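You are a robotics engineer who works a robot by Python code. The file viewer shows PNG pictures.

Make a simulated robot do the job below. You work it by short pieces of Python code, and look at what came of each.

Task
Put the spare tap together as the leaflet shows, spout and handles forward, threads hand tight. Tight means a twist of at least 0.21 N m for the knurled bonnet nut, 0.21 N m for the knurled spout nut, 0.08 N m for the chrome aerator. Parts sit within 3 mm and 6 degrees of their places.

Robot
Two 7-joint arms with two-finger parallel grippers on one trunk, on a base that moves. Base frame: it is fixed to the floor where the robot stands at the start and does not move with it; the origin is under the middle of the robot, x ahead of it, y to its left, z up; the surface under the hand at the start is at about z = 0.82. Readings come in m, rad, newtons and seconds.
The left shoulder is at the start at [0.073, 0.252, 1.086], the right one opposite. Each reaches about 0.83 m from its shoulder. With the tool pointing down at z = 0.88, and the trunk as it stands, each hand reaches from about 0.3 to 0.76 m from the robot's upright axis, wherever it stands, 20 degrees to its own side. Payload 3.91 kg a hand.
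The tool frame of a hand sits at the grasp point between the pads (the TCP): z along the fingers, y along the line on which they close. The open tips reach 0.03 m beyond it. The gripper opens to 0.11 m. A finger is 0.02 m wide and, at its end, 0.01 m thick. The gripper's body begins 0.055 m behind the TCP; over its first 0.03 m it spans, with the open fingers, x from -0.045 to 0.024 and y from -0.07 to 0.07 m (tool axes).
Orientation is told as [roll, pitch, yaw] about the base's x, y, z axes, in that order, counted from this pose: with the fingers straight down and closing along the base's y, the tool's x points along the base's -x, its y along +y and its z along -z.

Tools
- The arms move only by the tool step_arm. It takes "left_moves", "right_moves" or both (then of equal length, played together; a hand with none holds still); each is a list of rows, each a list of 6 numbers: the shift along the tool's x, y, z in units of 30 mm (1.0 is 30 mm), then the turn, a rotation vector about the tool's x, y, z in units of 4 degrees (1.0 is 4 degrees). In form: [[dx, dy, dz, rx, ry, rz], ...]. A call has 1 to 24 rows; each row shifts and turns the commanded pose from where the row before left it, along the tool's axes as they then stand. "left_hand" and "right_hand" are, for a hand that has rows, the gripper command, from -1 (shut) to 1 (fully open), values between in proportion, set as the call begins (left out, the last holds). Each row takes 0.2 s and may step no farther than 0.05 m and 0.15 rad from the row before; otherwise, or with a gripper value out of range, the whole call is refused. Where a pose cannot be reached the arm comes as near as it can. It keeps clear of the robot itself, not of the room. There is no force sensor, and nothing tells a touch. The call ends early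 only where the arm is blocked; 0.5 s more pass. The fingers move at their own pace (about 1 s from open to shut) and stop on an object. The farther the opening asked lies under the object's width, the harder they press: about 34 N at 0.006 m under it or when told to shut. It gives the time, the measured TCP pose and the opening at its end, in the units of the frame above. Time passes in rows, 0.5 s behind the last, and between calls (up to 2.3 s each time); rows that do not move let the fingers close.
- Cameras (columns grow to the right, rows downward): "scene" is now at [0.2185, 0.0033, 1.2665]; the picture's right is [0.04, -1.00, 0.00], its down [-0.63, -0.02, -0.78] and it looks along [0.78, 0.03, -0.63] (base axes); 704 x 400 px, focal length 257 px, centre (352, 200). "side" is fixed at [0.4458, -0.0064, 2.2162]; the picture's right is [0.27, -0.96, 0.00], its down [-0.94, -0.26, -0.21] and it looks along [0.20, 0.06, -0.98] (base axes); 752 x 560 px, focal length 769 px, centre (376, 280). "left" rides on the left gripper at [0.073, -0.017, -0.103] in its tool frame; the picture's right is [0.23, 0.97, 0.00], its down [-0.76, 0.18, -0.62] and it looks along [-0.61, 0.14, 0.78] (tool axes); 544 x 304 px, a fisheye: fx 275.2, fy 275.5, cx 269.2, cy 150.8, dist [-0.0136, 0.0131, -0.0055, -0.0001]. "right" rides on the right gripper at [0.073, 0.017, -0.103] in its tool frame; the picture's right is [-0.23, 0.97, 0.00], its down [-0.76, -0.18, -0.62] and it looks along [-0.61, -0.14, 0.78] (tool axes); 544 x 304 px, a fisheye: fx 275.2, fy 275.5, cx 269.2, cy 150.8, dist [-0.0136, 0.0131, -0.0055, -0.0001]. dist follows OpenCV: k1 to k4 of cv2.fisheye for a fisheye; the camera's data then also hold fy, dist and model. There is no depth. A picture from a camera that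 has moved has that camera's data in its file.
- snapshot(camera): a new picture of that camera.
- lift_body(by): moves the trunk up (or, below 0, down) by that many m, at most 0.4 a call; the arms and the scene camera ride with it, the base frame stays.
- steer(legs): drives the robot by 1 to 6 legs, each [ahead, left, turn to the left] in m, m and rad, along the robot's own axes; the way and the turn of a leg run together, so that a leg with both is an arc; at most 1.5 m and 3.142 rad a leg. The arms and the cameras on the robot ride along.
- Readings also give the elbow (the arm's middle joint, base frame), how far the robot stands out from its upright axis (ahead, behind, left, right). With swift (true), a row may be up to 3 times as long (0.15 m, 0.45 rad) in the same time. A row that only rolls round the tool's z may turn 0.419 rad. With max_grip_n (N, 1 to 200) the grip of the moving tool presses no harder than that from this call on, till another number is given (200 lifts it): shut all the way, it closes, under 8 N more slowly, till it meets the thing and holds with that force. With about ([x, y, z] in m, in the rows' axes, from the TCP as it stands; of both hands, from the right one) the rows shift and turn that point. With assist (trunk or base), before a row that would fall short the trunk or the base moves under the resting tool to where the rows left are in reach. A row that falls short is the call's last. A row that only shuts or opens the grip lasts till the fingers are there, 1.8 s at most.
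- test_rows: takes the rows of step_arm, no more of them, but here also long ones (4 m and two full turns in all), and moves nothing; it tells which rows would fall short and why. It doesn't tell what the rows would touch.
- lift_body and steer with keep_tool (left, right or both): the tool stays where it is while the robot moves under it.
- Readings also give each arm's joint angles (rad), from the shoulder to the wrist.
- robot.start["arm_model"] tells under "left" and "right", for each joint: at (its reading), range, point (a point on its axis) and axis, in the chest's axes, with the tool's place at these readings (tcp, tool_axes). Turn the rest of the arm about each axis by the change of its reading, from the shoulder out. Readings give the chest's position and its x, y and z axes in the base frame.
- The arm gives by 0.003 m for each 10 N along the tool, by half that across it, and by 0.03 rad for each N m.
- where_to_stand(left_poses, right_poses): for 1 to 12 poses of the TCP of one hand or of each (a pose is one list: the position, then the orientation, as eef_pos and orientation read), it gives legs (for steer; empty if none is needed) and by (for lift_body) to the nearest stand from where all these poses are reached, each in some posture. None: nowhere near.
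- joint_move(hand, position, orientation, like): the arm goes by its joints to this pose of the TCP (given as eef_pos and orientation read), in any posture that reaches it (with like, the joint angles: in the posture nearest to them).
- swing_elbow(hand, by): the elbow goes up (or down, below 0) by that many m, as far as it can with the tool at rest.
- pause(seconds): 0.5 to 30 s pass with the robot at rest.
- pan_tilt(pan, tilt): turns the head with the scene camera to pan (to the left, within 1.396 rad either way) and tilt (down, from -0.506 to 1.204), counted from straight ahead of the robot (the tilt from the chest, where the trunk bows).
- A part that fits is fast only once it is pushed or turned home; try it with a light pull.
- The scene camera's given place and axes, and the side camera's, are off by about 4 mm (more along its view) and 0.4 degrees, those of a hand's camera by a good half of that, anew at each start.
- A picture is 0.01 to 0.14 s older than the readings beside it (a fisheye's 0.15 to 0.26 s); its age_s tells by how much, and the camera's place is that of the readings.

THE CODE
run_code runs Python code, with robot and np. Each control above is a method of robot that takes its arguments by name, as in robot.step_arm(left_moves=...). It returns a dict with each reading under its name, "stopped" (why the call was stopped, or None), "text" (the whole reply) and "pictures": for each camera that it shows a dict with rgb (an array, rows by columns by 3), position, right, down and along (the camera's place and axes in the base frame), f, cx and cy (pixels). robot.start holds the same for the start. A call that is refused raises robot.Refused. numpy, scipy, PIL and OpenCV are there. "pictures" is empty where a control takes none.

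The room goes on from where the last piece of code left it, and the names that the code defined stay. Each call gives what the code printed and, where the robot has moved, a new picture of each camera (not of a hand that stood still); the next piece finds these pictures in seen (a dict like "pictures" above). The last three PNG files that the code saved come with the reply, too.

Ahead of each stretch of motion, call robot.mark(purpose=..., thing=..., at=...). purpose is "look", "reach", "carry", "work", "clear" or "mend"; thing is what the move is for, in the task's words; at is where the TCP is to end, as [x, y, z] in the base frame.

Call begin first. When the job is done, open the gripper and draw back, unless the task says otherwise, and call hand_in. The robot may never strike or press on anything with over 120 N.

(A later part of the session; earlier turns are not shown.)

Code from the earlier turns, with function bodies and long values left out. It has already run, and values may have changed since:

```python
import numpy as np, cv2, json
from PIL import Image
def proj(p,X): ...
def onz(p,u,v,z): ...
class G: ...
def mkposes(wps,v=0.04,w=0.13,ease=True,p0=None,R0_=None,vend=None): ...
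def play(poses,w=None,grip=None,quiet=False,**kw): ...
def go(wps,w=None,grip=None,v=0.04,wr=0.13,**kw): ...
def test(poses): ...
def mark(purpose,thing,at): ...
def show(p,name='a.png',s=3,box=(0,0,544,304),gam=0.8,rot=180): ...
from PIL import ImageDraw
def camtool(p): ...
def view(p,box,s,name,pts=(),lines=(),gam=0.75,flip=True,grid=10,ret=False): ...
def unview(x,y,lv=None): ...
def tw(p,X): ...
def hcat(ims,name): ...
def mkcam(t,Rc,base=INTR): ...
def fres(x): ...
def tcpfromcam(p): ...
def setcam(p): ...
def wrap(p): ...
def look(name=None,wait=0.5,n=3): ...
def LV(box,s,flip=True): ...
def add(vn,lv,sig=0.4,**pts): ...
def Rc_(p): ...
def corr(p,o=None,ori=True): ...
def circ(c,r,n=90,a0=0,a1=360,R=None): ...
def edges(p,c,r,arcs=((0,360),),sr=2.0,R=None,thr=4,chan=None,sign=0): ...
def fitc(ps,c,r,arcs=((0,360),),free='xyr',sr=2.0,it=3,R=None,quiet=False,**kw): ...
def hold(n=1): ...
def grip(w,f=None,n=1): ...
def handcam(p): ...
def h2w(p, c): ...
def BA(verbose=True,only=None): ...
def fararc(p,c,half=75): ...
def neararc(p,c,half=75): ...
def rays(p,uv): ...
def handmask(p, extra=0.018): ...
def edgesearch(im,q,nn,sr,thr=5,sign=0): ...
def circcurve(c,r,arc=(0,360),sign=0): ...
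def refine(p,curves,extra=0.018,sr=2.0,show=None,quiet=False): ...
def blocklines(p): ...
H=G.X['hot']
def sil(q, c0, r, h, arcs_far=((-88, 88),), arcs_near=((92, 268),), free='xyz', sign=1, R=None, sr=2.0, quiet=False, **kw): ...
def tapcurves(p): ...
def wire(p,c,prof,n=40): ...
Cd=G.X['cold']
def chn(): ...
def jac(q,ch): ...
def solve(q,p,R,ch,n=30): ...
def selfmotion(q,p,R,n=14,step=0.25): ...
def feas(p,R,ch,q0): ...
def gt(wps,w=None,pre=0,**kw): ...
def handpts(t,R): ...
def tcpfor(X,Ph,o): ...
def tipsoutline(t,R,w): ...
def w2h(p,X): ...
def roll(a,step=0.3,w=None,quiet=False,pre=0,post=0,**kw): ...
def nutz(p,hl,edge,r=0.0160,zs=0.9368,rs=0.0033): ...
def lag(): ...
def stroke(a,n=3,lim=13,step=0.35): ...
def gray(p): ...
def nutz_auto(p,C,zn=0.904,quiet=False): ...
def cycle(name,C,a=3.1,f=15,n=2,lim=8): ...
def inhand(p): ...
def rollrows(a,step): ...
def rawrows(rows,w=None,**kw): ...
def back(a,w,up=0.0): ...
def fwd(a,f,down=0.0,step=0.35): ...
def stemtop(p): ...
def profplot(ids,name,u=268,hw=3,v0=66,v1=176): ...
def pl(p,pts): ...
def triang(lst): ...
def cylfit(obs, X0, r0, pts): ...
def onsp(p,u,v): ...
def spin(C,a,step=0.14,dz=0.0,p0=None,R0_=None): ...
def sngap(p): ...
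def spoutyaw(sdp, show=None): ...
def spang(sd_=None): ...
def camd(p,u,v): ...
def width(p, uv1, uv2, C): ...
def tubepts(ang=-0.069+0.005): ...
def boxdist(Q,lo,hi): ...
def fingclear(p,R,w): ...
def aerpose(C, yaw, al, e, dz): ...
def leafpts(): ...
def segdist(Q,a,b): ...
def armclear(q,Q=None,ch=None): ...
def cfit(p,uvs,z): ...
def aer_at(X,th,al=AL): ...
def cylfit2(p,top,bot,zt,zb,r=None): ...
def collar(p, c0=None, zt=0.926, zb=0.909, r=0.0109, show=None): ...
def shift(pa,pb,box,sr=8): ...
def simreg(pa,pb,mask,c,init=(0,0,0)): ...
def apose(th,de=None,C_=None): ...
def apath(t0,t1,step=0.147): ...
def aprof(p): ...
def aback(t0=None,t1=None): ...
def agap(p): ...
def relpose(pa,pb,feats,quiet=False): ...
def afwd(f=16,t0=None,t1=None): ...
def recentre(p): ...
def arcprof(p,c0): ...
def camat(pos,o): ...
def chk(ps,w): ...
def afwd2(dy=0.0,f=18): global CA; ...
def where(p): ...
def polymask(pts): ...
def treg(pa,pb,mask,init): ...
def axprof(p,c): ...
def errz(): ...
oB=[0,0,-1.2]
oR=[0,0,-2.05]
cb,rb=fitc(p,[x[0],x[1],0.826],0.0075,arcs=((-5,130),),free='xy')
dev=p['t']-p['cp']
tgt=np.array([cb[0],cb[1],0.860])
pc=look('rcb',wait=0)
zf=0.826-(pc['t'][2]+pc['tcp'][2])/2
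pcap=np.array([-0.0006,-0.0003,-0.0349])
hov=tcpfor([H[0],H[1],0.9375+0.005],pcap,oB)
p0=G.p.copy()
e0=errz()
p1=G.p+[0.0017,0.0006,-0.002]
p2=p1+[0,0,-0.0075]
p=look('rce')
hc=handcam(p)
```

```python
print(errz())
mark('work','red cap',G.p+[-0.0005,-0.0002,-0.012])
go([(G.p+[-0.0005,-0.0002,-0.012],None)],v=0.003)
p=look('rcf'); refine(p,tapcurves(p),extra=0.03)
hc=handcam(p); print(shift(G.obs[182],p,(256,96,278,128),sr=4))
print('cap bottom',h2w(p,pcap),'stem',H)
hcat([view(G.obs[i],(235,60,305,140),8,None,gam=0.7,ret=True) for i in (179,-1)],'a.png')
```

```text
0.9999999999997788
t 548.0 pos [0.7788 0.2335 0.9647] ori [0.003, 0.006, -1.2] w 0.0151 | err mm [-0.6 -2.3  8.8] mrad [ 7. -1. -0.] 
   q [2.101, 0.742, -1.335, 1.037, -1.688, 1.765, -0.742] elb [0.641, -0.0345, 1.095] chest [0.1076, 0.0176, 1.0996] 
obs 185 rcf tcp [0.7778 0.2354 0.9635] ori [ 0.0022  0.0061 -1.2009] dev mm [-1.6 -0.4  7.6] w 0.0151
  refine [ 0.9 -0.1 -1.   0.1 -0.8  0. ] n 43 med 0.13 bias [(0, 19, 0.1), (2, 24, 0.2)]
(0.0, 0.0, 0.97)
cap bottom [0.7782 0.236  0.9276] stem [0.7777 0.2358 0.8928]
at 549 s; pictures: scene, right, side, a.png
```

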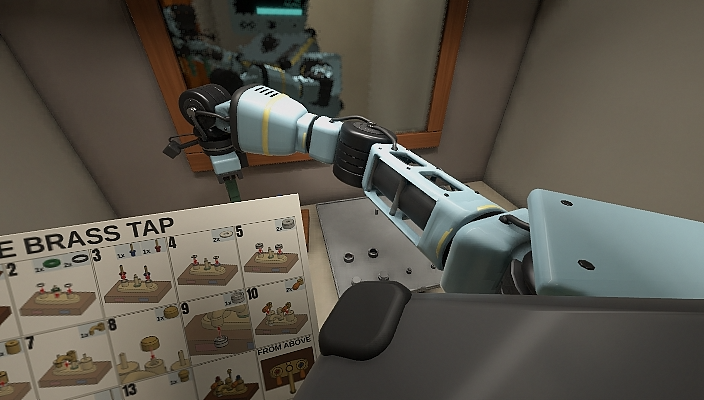

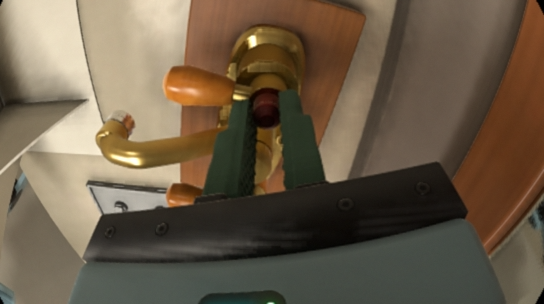

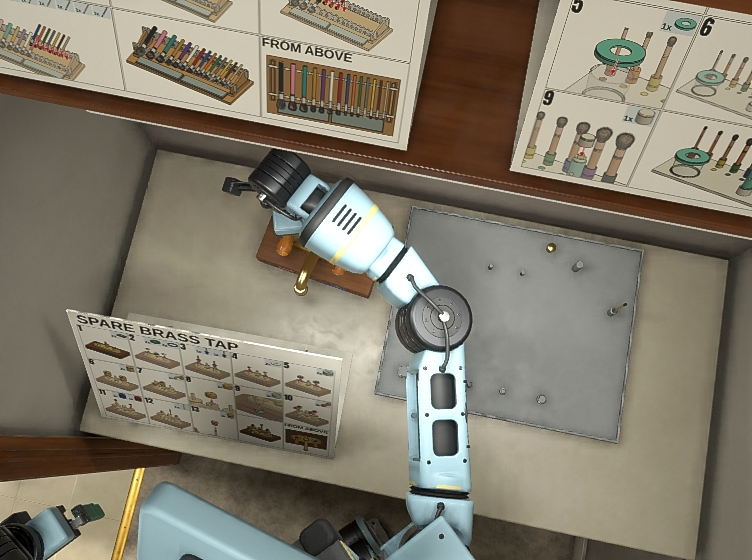

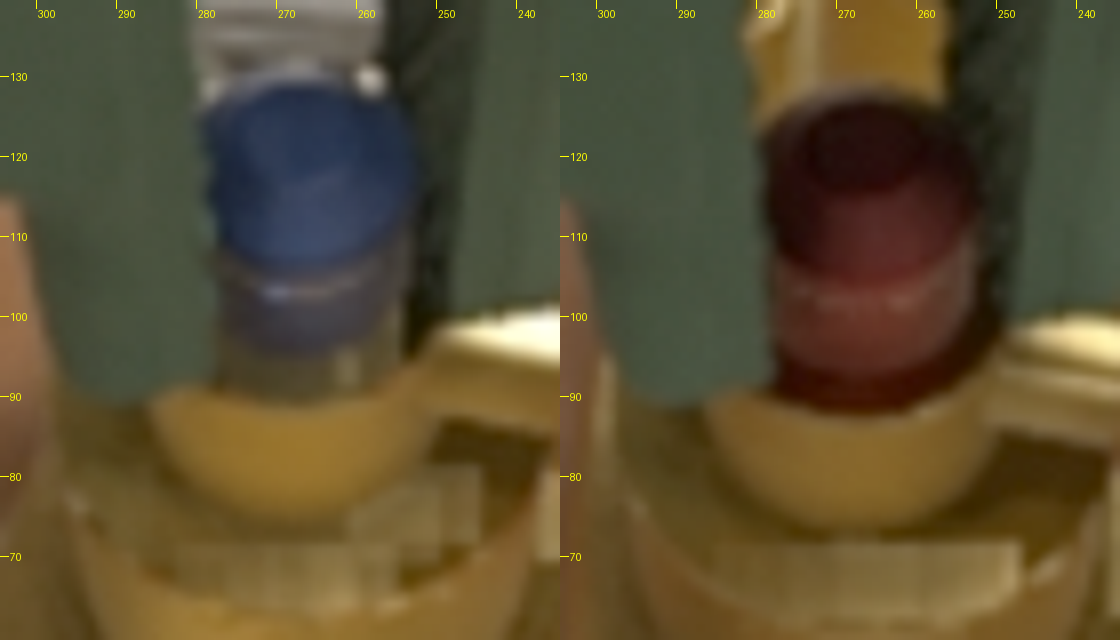

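```python
SK=np.array([0.797,0.1828,0.890])
L=[]
for i,o in enumerate(G.obs):
    u,v=proj(o,SK); d=np.linalg.norm(o['position']-SK); cam=o['position']-SK
    if d<0.22 and 12<u<530 and 10<v<175: L.append(i); print(i,o['name'],round(d,3),round(u),round(v),'az',round(np.degrees(np.arctan2(cam[1],cam[0]))),'off vert',round(np.degrees(np.arccos(cam[2]/d))),'x' in o)
```

```text
7 green over post 0.205 271 106 az 168 off vert 29 False
8 green on post 0.176 272 132 az 169 off vert 35 False
9 green seated 0.153 274 163 az 169 off vert 41 False
12 blk1 over hot 0.187 200 142 az 143 off vert 39 True
13 blk1 at lip 0.185 196 148 az 143 off vert 41 True
14 blk1 seated 0.182 195 151 az 143 off vert 42 True
15 blk1 released 0.181 196 152 az 143 off vert 42 True
16 blk1 pinched 0.183 195 150 az 143 off vert 41 False
17 blk1 shifted 0.184 194 150 az 143 off vert 41 False
18 blk1 released2 0.182 194 150 az 143 off vert 41 True
21 blk2 over cold 0.179 352 126 az -164 off vert 37 True
22 blk2 down 0.173 353 129 az -164 off vert 38 True
23 blk2 centred 0.174 353 130 az -164 off vert 38 True
24 blk2 released 0.173 355 133 az -164 off vert 39 True
27 red over hot 0.207 204 122 az 143 off vert 35 True
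28 red entering 0.198 201 131 az 143 off vert 37 True
29 red home 0.188 197 141 az 143 off vert 39 True
31 blue over cold 0.197 343 104 az -163 off vert 32 True
32 blue entering 0.189 346 113 az -163 off vert 34 True
33 blue home 0.179 351 123 az -163 off vert 36 True
39 wash1 threaded 0.215 209 119 az 144 off vert 34 True
40 wash1 placed 0.188 199 147 az 144 off vert 40 True
49 wash2 over cold 0.215 336 89 az -163 off vert 29 True
50 w2a 0.206 341 98 az -163 off vert 31 True
51 w2b 0.18 350 121 az -163 off vert 36 True
52 w2c 0.179 352 121 az -162 off vert 36 False
55 n1c 0.194 194 55 az 180 off vert 24 True
56 n1d 0.188 188 60 az 179 off vert 25 True
57 n1e 0.162 177 76 az 180 off vert 29 True
58 n1f 0.163 174 74 az 179 off vert 30 True
59 n1g 0.195 252 174 az 117 off vert 44 True
60 n1h 0.182 348 138 az 71 off vert 39 True
61 n1i 0.159 172 79 az 179 off vert 30 True
62 n1j 0.181 349 139 az 71 off vert 39 True
63 n1k 0.158 175 77 az 179 off vert 30 True
64 n1l 0.16 175 80 az -180 off vert 30 True
65 n1m 0.158 174 79 az 180 off vert 30 True
66 n1n 0.185 200 151 az 142 off vert 41 True
67 n1o 0.185 200 151 az 142 off vert 41 True
68 n1p 0.191 226 169 az 128 off vert 43 True
70 n1q1 0.179 348 139 az 70 off vert 39 True
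71 n1r 0.158 174 78 az 179 off vert 30 True
72 n1s 0.183 199 153 az 142 off vert 41 True
73 n1t 0.178 349 140 az 71 off vert 40 False
74 n1u 0.157 173 80 az 179 off vert 30 True
75 n1v 0.182 199 155 az 142 off vert 42 True
77 n1w1 0.177 350 141 az 71 off vert 40 False
78 n1x 0.156 175 80 az -180 off vert 30 True
79 n1y 0.181 198 155 az 142 off vert 42 True
84 n2d 0.214 293 146 az -131 off vert 38 True
85 n2e 0.192 295 171 az -131 off vert 44 True
86 n2f 0.193 250 175 az -111 off vert 44 True
87 n2g 0.191 295 175 az -131 off vert 44 True
92 n2l 0.149 351 55 az 157 off vert 25 False
93 n2m0 0.138 302 18 az 111 off vert 13 False
94 n2m1 0.138 232 17 az 8 off vert 13 False
97 c1c 0.22 239 143 az 123 off vert 38 True
98 c1d 0.21 238 150 az 123 off vert 39 True
99 c1e 0.19 235 173 az 123 off vert 44 True
100 c1f 0.19 236 173 az 123 off vert 44 True
103 c2c 0.191 345 59 az 173 off vert 25 True
104 c2d 0.18 350 64 az 173 off vert 26 True
105 c2e 0.158 362 80 az 174 off vert 30 True
109 spd 0.213 274 103 az 165 off vert 29 True
110 spe 0.205 275 109 az 165 off vert 30 True
111 spf 0.192 276 120 az 166 off vert 32 True
112 spg 0.178 276 134 az 165 off vert 35 True
115 snc 0.201 246 91 az -144 off vert 34 True
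116 snd 0.196 242 99 az -146 off vert 35 True
117 sne 0.194 242 100 az -146 off vert 36 True
118 snf 0.191 297 91 az 120 off vert 35 True
119 sng 0.191 244 108 az -149 off vert 30 True
120 snh0 0.191 243 109 az -149 off vert 30 True
121 snh1 0.19 243 108 az -149 off vert 30 True
122 sni 0.189 243 109 az -149 off vert 30 True
123 snj 0.193 273 117 az 166 off vert 32 True
124 snk 0.192 284 114 az 151 off vert 31 True
125 snl 0.173 284 57 az 29 off vert 19 True
126 snm 0.173 268 56 az -3 off vert 19 True
127 snn 0.186 232 93 az -121 off vert 28 True
128 spush 0.178 297 68 az 62 off vert 23 False
129 sno 0.174 285 57 az 34 off vert 19 False
130 snp 0.182 233 92 az -117 off vert 27 True
131 snq 0.183 233 94 az -122 off vert 28 True
132 snr 0.176 292 63 az 49 off vert 21 True
166 h1e 0.201 207 135 az 140 off vert 37 True
167 h1f 0.202 207 134 az 140 off vert 37 True
168 h1g 0.203 208 133 az 140 off vert 37 True
171 h2c 0.218 339 86 az -167 off vert 29 True
172 h2d 0.191 348 107 az -167 off vert 33 True
175 bcc 0.199 316 16 az 142 off vert 14 True
176 bcd 0.188 318 17 az 142 off vert 15 True
177 bce 0.184 319 18 az 143 off vert 15 True
178 bcf 0.186 318 18 az 142 off vert 15 True
179 bcg 0.184 319 19 az 143 off vert 15 True
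at 549 s; pictures: none, as the robot has not moved
```

```python
def sheet(idx,X,half,s,name,lines=lambda o:[],ncol=4,gam=0.65):
    ims=[]
    for i in idx:
        o=G.obs[i];u,v=proj(o,X); im=view(o,(round(u)-half,round(v)-half,round(u)+half,round(v)+half),s,None,ret=True,gam=gam,lines=lines(o))
        ImageDraw.Draw(im).text((30,im.height-14),str(i),fill=(255,255,255)); ims.append(im)
    W=ims[0].width; out=Image.new('RGB',(W*ncol,W*((len(ims)+ncol-1)//ncol)))
    for k,im in enumerate(ims): out.paste(im,((k%ncol)*W,(k//ncol)*W))
    out.save(name)
sheet([126,125,132,127,179,176,57,78,105,92,93,94],SK,20,9,'a.png',lines=lambda o:wire(o,SK,[(0.890,0.0055)],16))
sheet([180,181],[0.788,-0.3535,0.88],70,6,'b.png',ncol=2)
```

```text
at 549 s; pictures: a.png, b.png
```

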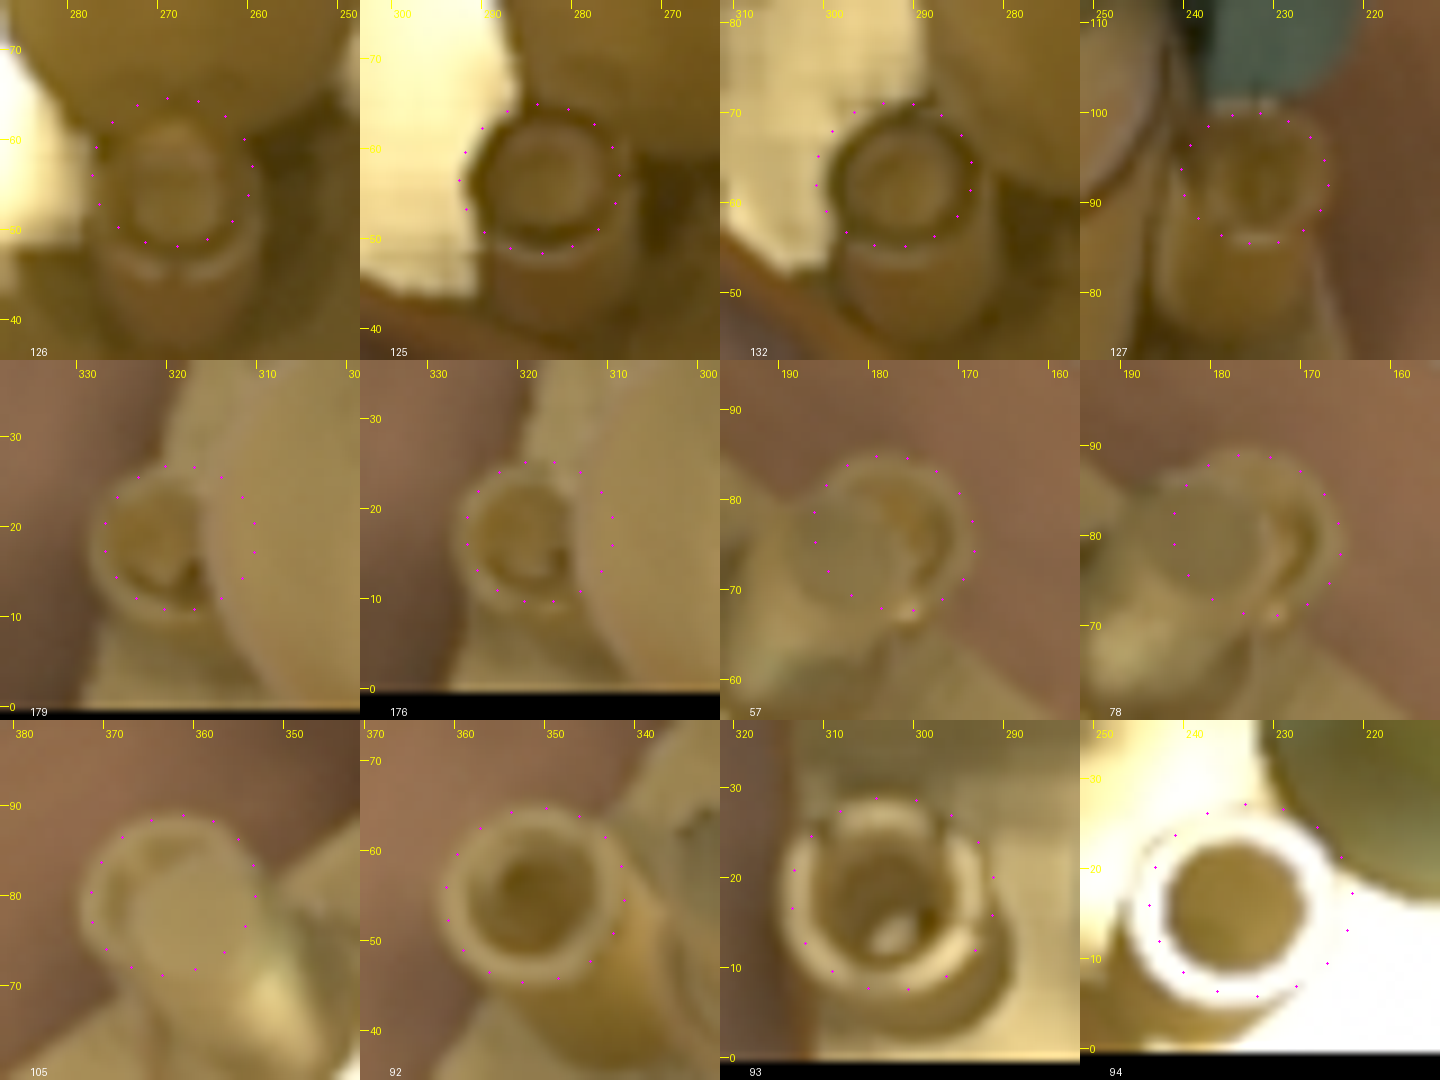

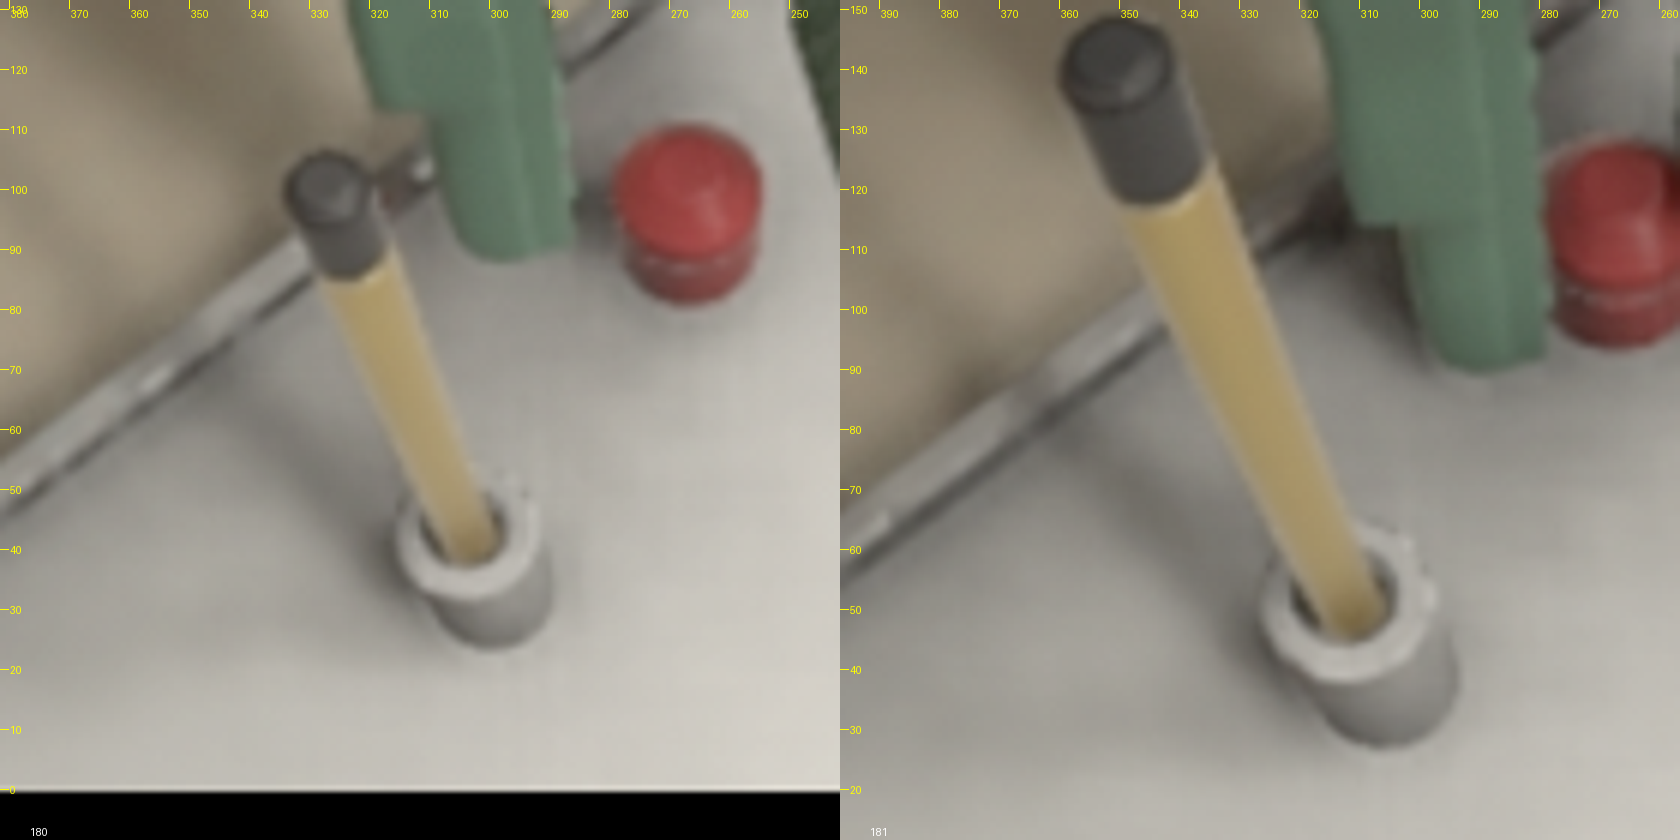

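```python
for i in (92,93,94):
    o=G.obs[i]
    try: refine(o,tapcurves(o),extra=0.03)
    except Exception as e: print(i,e)
for i,arc in ((92,((0,360),)),(93,((0,360),)),(94,((0,360),)),(125,((0,360),)),(132,((0,360),)),(179,((-100,100),)),(176,((-100,100),))):
    print(i,end=' '); fitc(G.obs[i],[0.7975,0.1829,0.890],0.0037,arcs=arc,free='xyr',sr=1.5)
for i,arc in ((92,((-120,100),)),(57,((-130,20),)),(78,((-130,20),)),(105,((-40,110),)),(179,((-80,80),)),(176,((-80,80),))):
    print(i,'outer',end=' '); fitc(G.obs[i],[0.7975,0.1829,0.890],0.0055,arcs=arc,free='xy',sr=1.5)
print('joint'); fitc([G.obs[i] for i in (92,93,94,125,132)],[0.7975,0.1829,0.890],0.0037,free='xyzr',sr=1.5)
print('line of stems',(H[:2]+Cd[:2])/2+0.0235*np.array([0.9976,-0.069]))
# rod
for i in (180,181):
    o=G.obs[i]; print(i,'holder inner',end=''); fitc(o,[0.7888,-0.3535,0.851],0.0038,arcs=((-20,170),),free='xyr',sr=2.5)
    print('   base',end=''); fitc(o,[0.7888,-0.3535,0.826],0.0065,arcs=((0,150),),free='xyr',sr=2.5)
a,b,c_=G.obs[180],G.obs[181],G.obs[169]
print('top',triang([(a,326.6,100.2),(b,350.3,140.3)]),'band',triang([(a,324,91),(b,343.3,125),(c_,4.3,159)]))
print('holder top',triang([(a,303.4,43),(b,312,52),(c_,49.3,111.5),(G.obs[170],24,133.5)]))
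```

```text
refine [ 0.5  0.4 -0.3  0.3  0.4  0.5] n 66 med 0.07 bias [(1, 21, 0.03), (2, 15, 0.02), (3, 16, 0.02), (4, 14, -0.04)]
  refine [ 0.5  0.2  0.4  0.3 -0.5  0.7] n 47 med 0.08 bias [(1, 20, -0.03), (3, 21, 0.03), (4, 6, 0.17)]
  refine [ 0.5  0.6 -0.5  0.2  0.3 -0.1] n 76 med 0.14 bias [(1, 12, 0.24), (2, 17, -0.04), (3, 27, 0.01), (4, 20, 0.3)]
92   circle [0.7975 0.1833 0.89  ] dia 7.96 n 78 med 0.09
93   circle [0.7981 0.1832 0.89  ] dia 7.98 n 84 med 0.14
94   circle [0.7985 0.183  0.89  ] dia 7.62 n 90 med 0.05
125   circle [0.7966 0.1831 0.89  ] dia 7.38 n 63 med 0.09
132   circle [0.7978 0.1828 0.89  ] dia 9.16 n 79 med 0.23
179   circle [0.7976 0.1835 0.89  ] dia 8.35 n 45 med 0.08
176   circle [0.7972 0.1835 0.89  ] dia 8.46 n 50 med 0.10
92 outer   circle [0.7975 0.1834 0.89  ] dia 11.00 n 54 med 0.12
57 outer   circle [0.797  0.1827 0.89  ] dia 11.00 n 36 med 0.11
78 outer   circle [0.7973 0.1828 0.89  ] dia 11.00 n 37 med 0.15
105 outer   circle [0.7974 0.1834 0.89  ] dia 11.00 n 37 med 0.08
179 outer   circle [0.7982 0.1835 0.89  ] dia 11.00 n 39 med 0.15
176 outer   circle [0.7979 0.1835 0.89  ] dia 11.00 n 37 med 0.21
joint
  circle [0.7982 0.1829 0.8885] dia 7.92 n 373 med 0.25
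line of stems [0.7976 0.1831]
180 holder inner  circle [ 0.788  -0.3535  0.851 ] dia 7.61 n 47 med 0.11
   base  circle [ 0.7878 -0.354   0.826 ] dia 12.57 n 37 med 0.04
181 holder inner  circle [ 0.788 -0.352  0.851] dia 7.73 n 47 med 0.08
   base  circle [ 0.7879 -0.3527  0.826 ] dia 13.00 n 37 med 0.03
top (array([ 0.787 , -0.357 ,  0.9092]), [np.float64(0.0), np.float64(0.0)]) band (array([ 0.7884, -0.3527,  0.9088]), [np.float64(0.91), np.float64(0.84), np.float64(0.64)])
holder top (array([ 0.7884, -0.3527,  0.8496]), [np.float64(1.11), np.float64(0.61), np.float64(1.43), np.float64(0.09)])
at 549 s; pictures: none, as the robot has not moved
```

```python
SK=np.array([0.7977,0.1831,0.890])
for i,uv,ax_ in ((180,(326.6,100.2),(0.7879,-0.3537)),(181,(350.3,140.3),(0.788,-0.3523))):
    print([ (z,(onz(G.obs[i],*uv,z)[:2]-ax_).round(4)) for z in (0.912,0.914,0.916,0.918)])
p0=G.p+[0,0,0.0062]
mark('clear','red cap',p0+[0,0,0.025])
play([(G.p+[0,0,0.0035],G.R),(p0,G.R)],quiet=True)
play(hold(1)+[(p0+[0,0,0.008],G.R),(p0+[0,0,0.025],G.R)],w=0.024,quiet=True)
oD=[0,0,-0.15]; RD=np.array([0.788,-0.353,0.9155])
tgt=np.array([RD[0],RD[1],0.953])
mark('reach','pop-up rod',tgt)
gt([((0.777,0.21,1.008),[0,0,-1.18]),((0.778,-0.05,1.005),[0,0,-0.7]),((0.787,-0.33,0.975),[0,0,-0.18]),(tgt,oD)],w=0.02)
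p=look('rda')
u,v=proj(p,RD); view(p,(u-50,0,u+50,v+30),7,'a.png',lines=[proj(p,[[RD[0],RD[1],z] for z in np.arange(0.826,0.9156,0.0044)])]+wire(p,RD,[(0.9155,0.0026),(0.8505,0.0065),(0.826,0.0065)],24))
```

```text
[(0.912, array([-0.0005, -0.0017])), (0.914, array([-0.0002, -0.0006])), (0.916, array([0.0001, 0.0005])), (0.918, array([0.0005, 0.0016]))]
[(0.912, array([-0.0005, -0.0024])), (0.914, array([-0.0001, -0.0008])), (0.916, array([0.0002, 0.0008])), (0.918, array([0.0006, 0.0025]))]
t 554.3 pos [ 0.7879 -0.3553  0.9532] ori [0.005, 0.001, -0.153] w 0.0204 | err mm [-0.1 -2.3  0.2] mrad [ 5.  0. -3.] 
   q [1.991, 2.051, -1.386, 1.412, -1.532, 1.667, -2.707] elb [0.4843, -0.4106, 1.113] chest [0.1076, 0.0164, 1.1033] 
obs 186 rda tcp [ 0.7875 -0.3542  0.9522] ori [ 0.0047  0.0009 -0.1557] dev mm [-0.5 -1.2 -0.8] w 0.0204
at 555 s; pictures: scene, right, side, a.png
```

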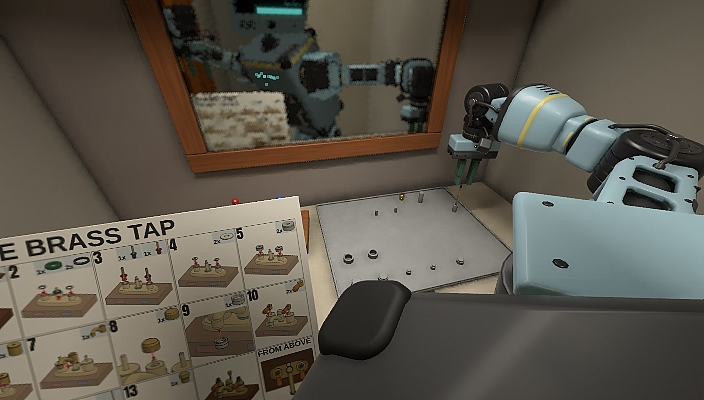

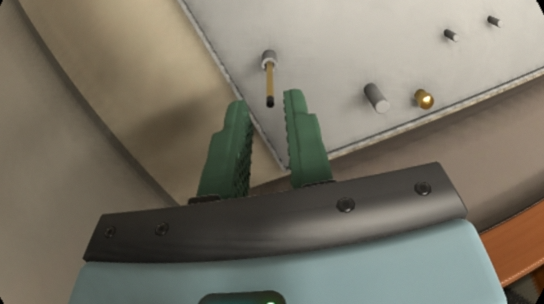

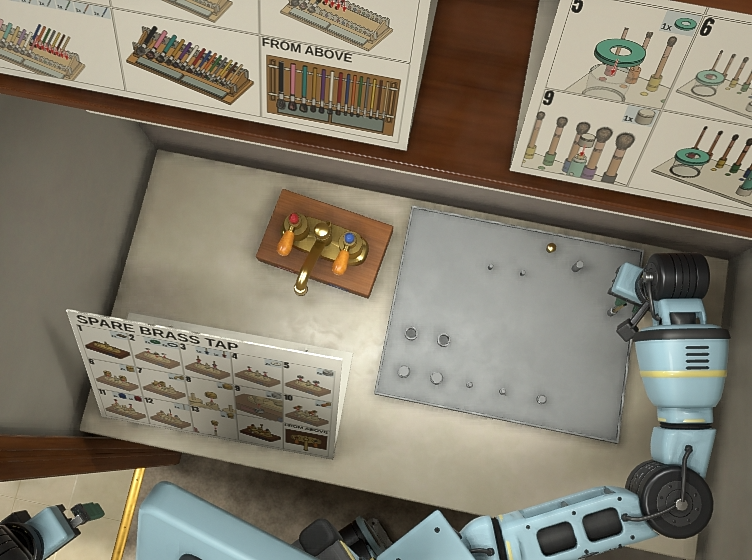

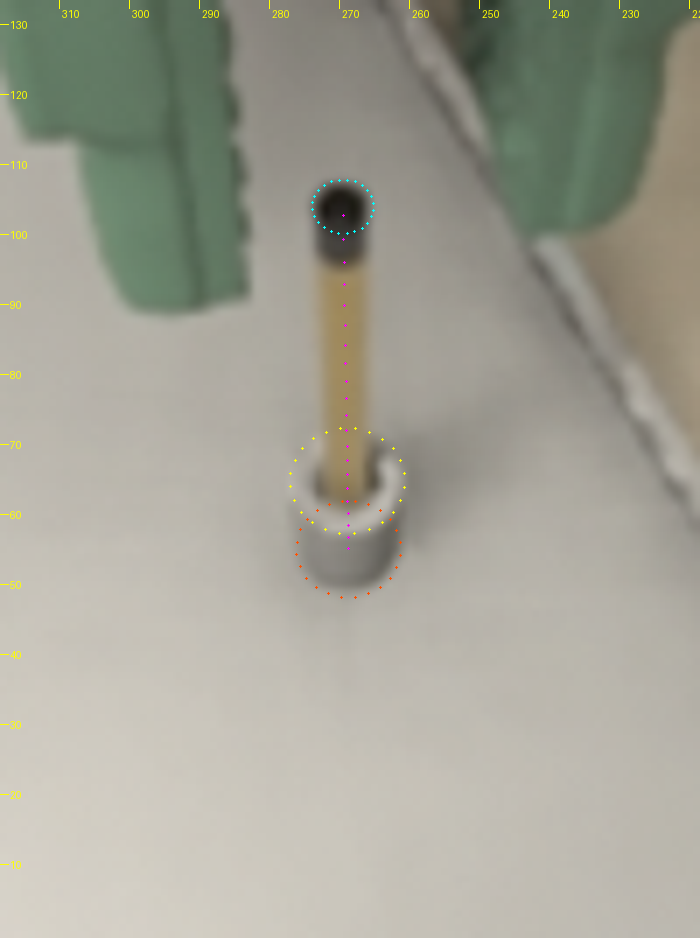

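```python
p=G.obs[186]; dev=p['t']-p['cp']; G.p=G.p+dev*[0.8,1.1,0.6]
tgt=np.array([0.788,-0.3528,0.929])
mark('reach','pop-up rod',tgt)
go([(tgt,[-0.004,-0.001,-0.15])],v=0.015,quiet=True)
grip(0.0,20)
pc=look('rdb',wait=0); hc=handcam(pc)
view(pc,(235,50,300,140),10,'a.png',gam=0.6,lines=[proj(hc,[[0,0,z] for z in np.arange(-0.103,-0.0139,0.0044)])]+wire(hc,[0,0,0],[(-0.014,0.0025)],24)+wire(pc,RD,[(0.8505,0.0065),(0.826,0.0065)],24))
```

```text
t 557.2 pos [ 0.7889 -0.3523  0.9314] ori [-0.002, 0.001, -0.152] w 0.0043 | err mm [0.9 0.5 2.4] mrad [ 2.  2. -2.] 
   q [1.988, 2.053, -1.452, 1.428, -1.525, 1.6, -2.7] elb [0.4834, -0.4139, 1.11] chest [0.1076, 0.0163, 1.1033] 
obs 187 rdb tcp [ 0.7879 -0.3521  0.9296] ori [-0.0016  0.0005 -0.1506] dev mm [-0.1  0.7  0.6] w 0.0043
at 557 s; pictures: scene, right, side, a.png
```

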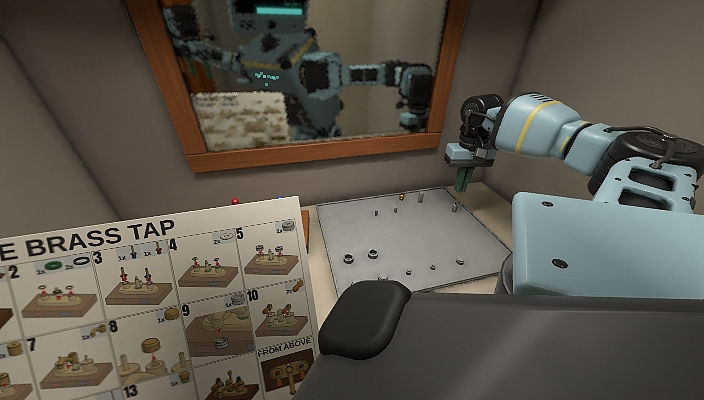

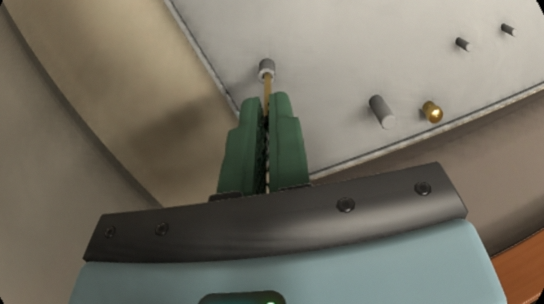

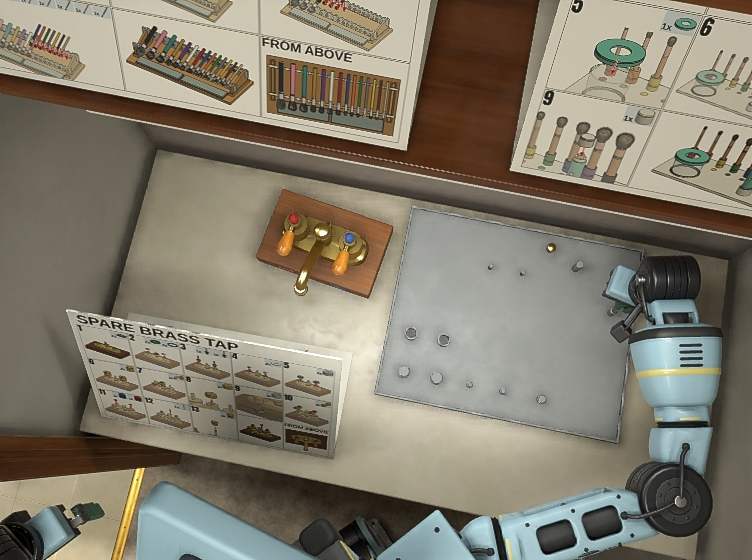

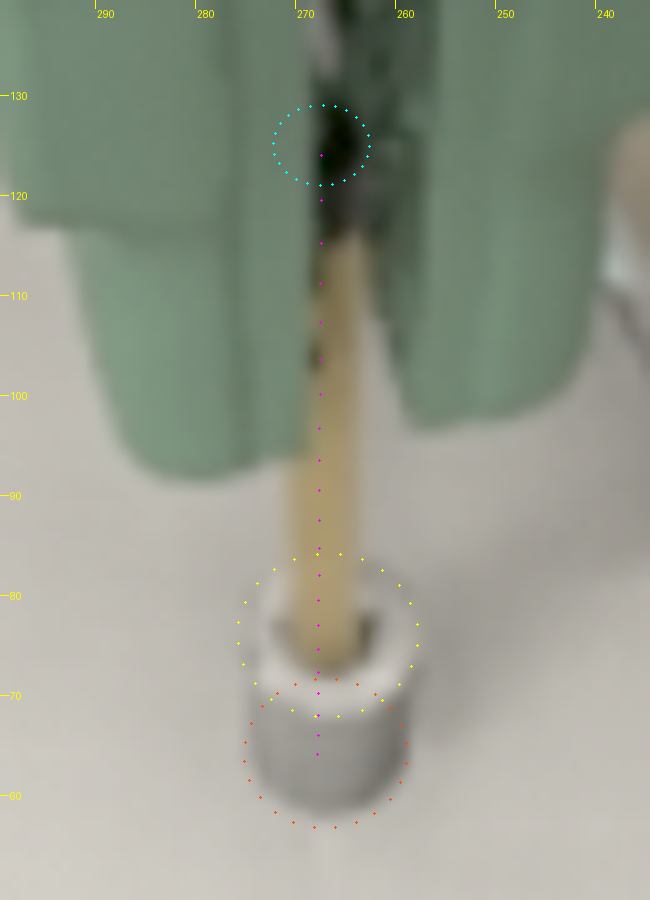

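```python
prod=np.array([0.0,-0.0003,-0.1035]); oS=[0,0,-1.4]
hov=tcpfor([SK[0]+0.0005,SK[1],0.890+0.007],prod,oS); print(hov)
p0=G.p.copy()
wps=[(p0+[0,0,0.015],None),(p0+[0,0,0.038],None),((0.795,-0.28,0.99),[0,0,-0.35]),((0.803,-0.02,1.008),[0,0,-1.3]),((0.805,0.13,1.014),oS),((0.801,0.179,1.011),oS),(hov,oS)]
ps=mkposes(wps,0.035); chk(ps[::2]+ps[-1:],0.005)
mark('carry','pop-up rod',hov)
gt(wps,v=0.035)
p=look('rdc'); refine(p,tapcurves(p),extra=0.03)
hc=handcam(p)
print('rod tip',h2w(p,prod),'socket',SK)
view(p,(235,35,300,110),12,'a.png',gam=0.65,lines=wire(hc,prod,[(prod[2],0.0025)],24)+wire(p,SK,[(0.890,0.0039),(0.890,0.0055)],30))
```

```text
[0.7985 0.1832 1.0005]
[ 0.788  -0.3528  0.9458] [-0.   -0.   -0.15] fing 468.5 arm [425. 396. 446. 448. 431. 428. 224.] j6 1.68 j7 -2.71
[ 0.7915 -0.3208  0.9833] [-0.   -0.   -0.26] fing 446.9 arm [402. 362. 421. 427. 413. 412. 224.] j6 1.78 j7 -2.51
[ 0.7965 -0.2481  0.9938] [ 0.    0.   -0.47] fing 386.1 arm [358. 295. 364. 374. 367. 368. 224.] j6 1.83 j7 -2.11
[ 0.7991 -0.1816  0.9995] [ 0.    0.   -0.71] fing 337.6 arm [329. 252. 315. 327. 323. 326. 224.] j6 1.86 j7 -1.71
[ 0.801  -0.1144  1.0035] [ 0.    0.   -0.96] fing 290.7 arm [274. 214. 271. 286. 282. 284. 223.] j6 1.91 j7 -1.32
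[ 0.8025 -0.047   1.0067] [ 0.   0.  -1.2] fing 231.3 arm [219. 208. 237. 253. 244. 246. 213.] j6 1.95 j7 -0.96
[0.8037 0.02   1.0101] [ 0.    0.   -1.33] fing 175.0 arm [191. 222. 217. 233. 212. 210. 193.] j6 1.99 j7 -0.75
[0.8048 0.087  1.0132] [ 0.    0.   -1.37] fing 123.3 arm [188. 231. 212. 227. 181. 175. 161.] j6 2.0 j7 -0.67
[0.8039 0.1569 1.0134] [ 0.   0.  -1.4] fing 88.3 arm [189. 243. 216. 231. 151. 135. 115.] j6 1.99 j7 -0.63
[0.7985 0.1832 1.0005] [ 0.   0.  -1.4] fing 72.3 arm [185. 239. 210. 221. 140. 119.  99.] j6 1.95 j7 -0.62
[0.7985 0.1832 1.0005] [ 0.   0.  -1.4] fing 72.3 arm [185. 239. 210. 221. 140. 119.  99.] j6 1.95 j7 -0.62
t 561.5 pos [0.7987 0.1841 1.0028] ori [0.001, 0.001, -1.397] w 0.0043 | err mm [0.2 0.9 2.3] mrad [ 1. -1.  3.] 
   q [2.147, 0.85, -1.299, 1.093, -1.691, 1.854, -0.604] elb [0.6516, -0.0738, 1.109] chest [0.1099, 0.017, 1.1013] 
obs 188 rdc tcp [0.7987 0.1848 1.0005] ori [ 0.001   0.0022 -1.3943] dev mm [0.3 1.6 0. ] w 0.0043
  refine [ 0.4 -0.2 -0.8 -0.1 -1.   0.3] n 47 med 0.21 bias [(1, 11, 0.13), (2, 1, 0.89), (3, 16, 0.24), (4, 19, -0.04)]
rod tip [0.7991 0.1848 0.8963] socket [0.7977 0.1831 0.89  ]
at 562 s; pictures: scene, right, side, a.png
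```

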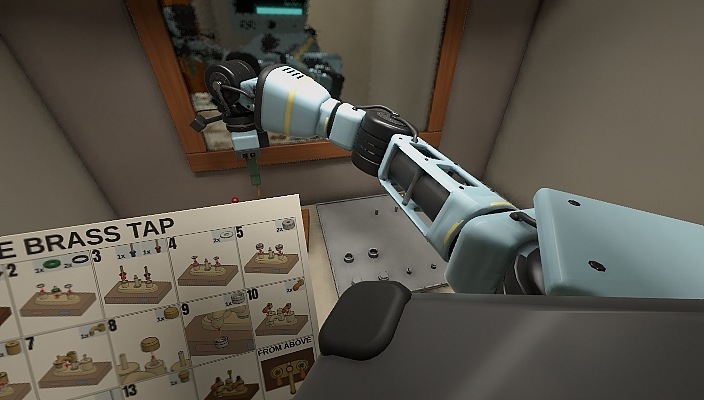

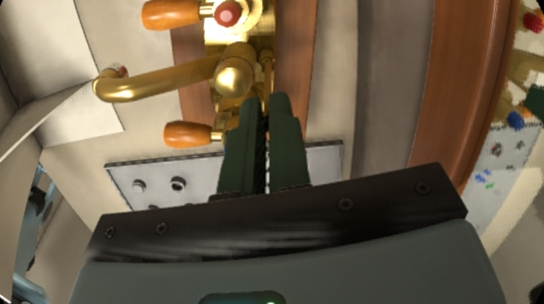

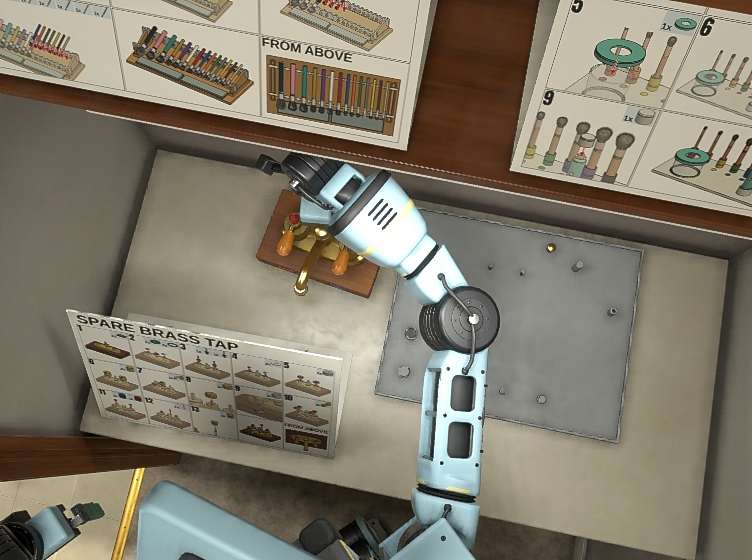

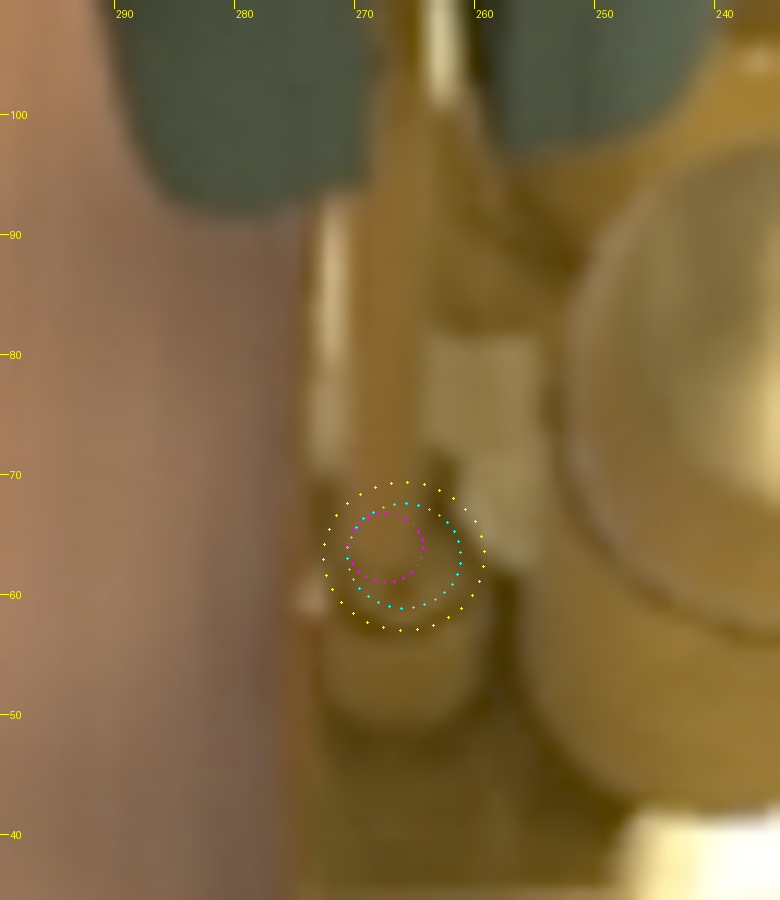

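```python
def enh(p,box,lo=None,hi=None):
    q=dict(p); g=p['rgb'].astype(float); x0,y0,x1,y1=box; sub=g[y0:y1,x0:x1]
    l=np.percentile(sub,2,axis=(0,1)); h=np.percentile(sub,92,axis=(0,1))
    q['rgb']=np.clip((g-l)/(h-l)*255,0,255); return q
box=(255,46,280,80)
hcat([view(enh(p,box),box,22,None,ret=True,gam=1,grid=5),view(enh(p,box),box,22,None,ret=True,gam=1,grid=5,lines=wire(hc,prod,[(prod[2],0.0025)],24)+wire(p,SK,[(0.890,0.0039),(0.890,0.0055)],30))],'a.png')
```

```text
at 562 s; pictures: a.png
```

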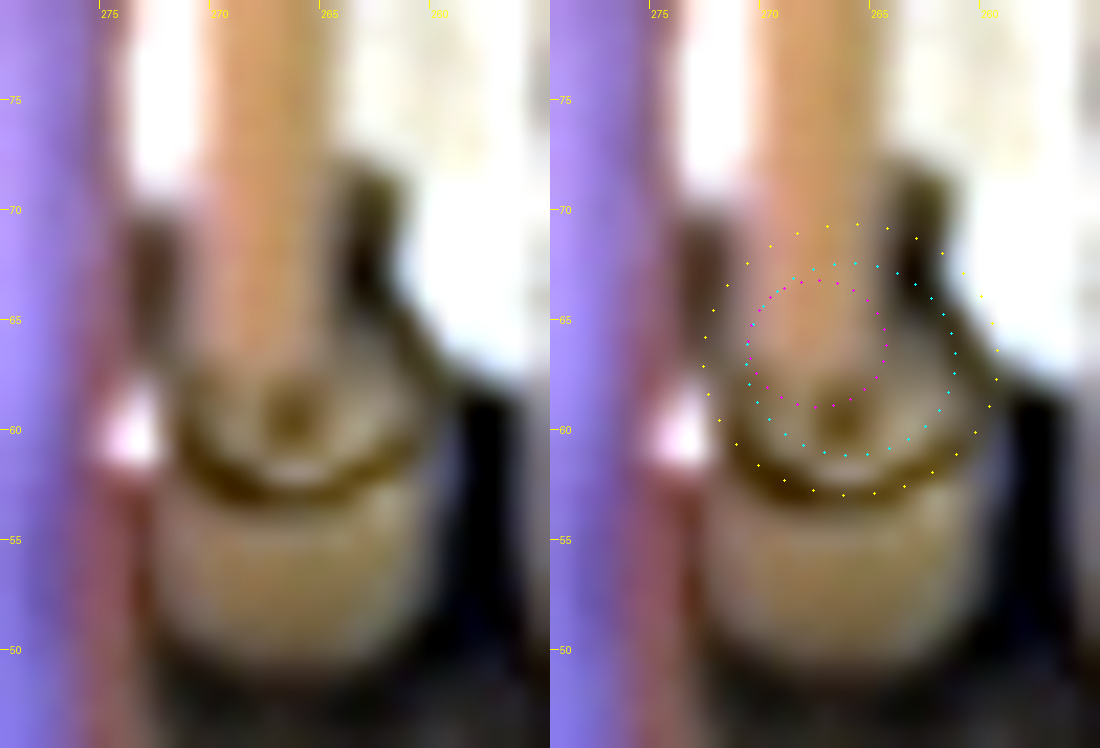

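```python
p1=G.p+[-0.001,-0.0007,-0.003]; p2=p1+[0,0,-0.011]
mark('carry','pop-up rod',p2)
play([(p1,G.R)]+mkposes([(p2,G.R)],v=0.004,p0=p1))
p=look('rdd'); refine(p,tapcurves(p),extra=0.03)
hc=handcam(p); print('rod tip',h2w(p,prod),'socket',SK, shift(G.obs[188],p,(259,105,270,132),sr=4))
box=(253,50,282,135)
hcat([view(G.obs[i],box,11,None,ret=True,gam=0.6,grid=5) for i in (187,188,189)]+[view(enh(p,(255,50,280,84)),(255,50,280,84),22,None,ret=True,gam=1,grid=5,lines=wire(p,SK,[(0.890,0.0039),(0.890,0.0055)],30))],'a.png')
```

```text
t 563.4 pos [0.7966 0.1833 0.9879] ori [0.001, -0.001, -1.395] w 0.0043 | err mm [-0.9  0.8  1.4] mrad [-1. -1.  5.] 
   q [2.119, 0.866, -1.299, 1.122, -1.689, 1.831, -0.59] elb [0.6471, -0.0761, 1.1045] chest [0.1098, 0.0171, 1.1013] 
obs 189 rdd tcp [0.7962 0.1827 0.9869] ori [ 0.0017  0.0001 -1.3937] dev mm [-1.3  0.2  0.4] w 0.0043
  refine [ 0.9  0.3 -0.5  0.4 -1.1  0.1] n 54 med 0.18 bias [(1, 15, 0.07), (2, 4, -0.11), (3, 17, 0.09), (4, 18, 0.04)]
rod tip [0.7971 0.1831 0.8828] socket [0.7977 0.1831 0.89  ] (0.25, -0.5, 0.82)
at 564 s; pictures: scene, right, side, a.png
```

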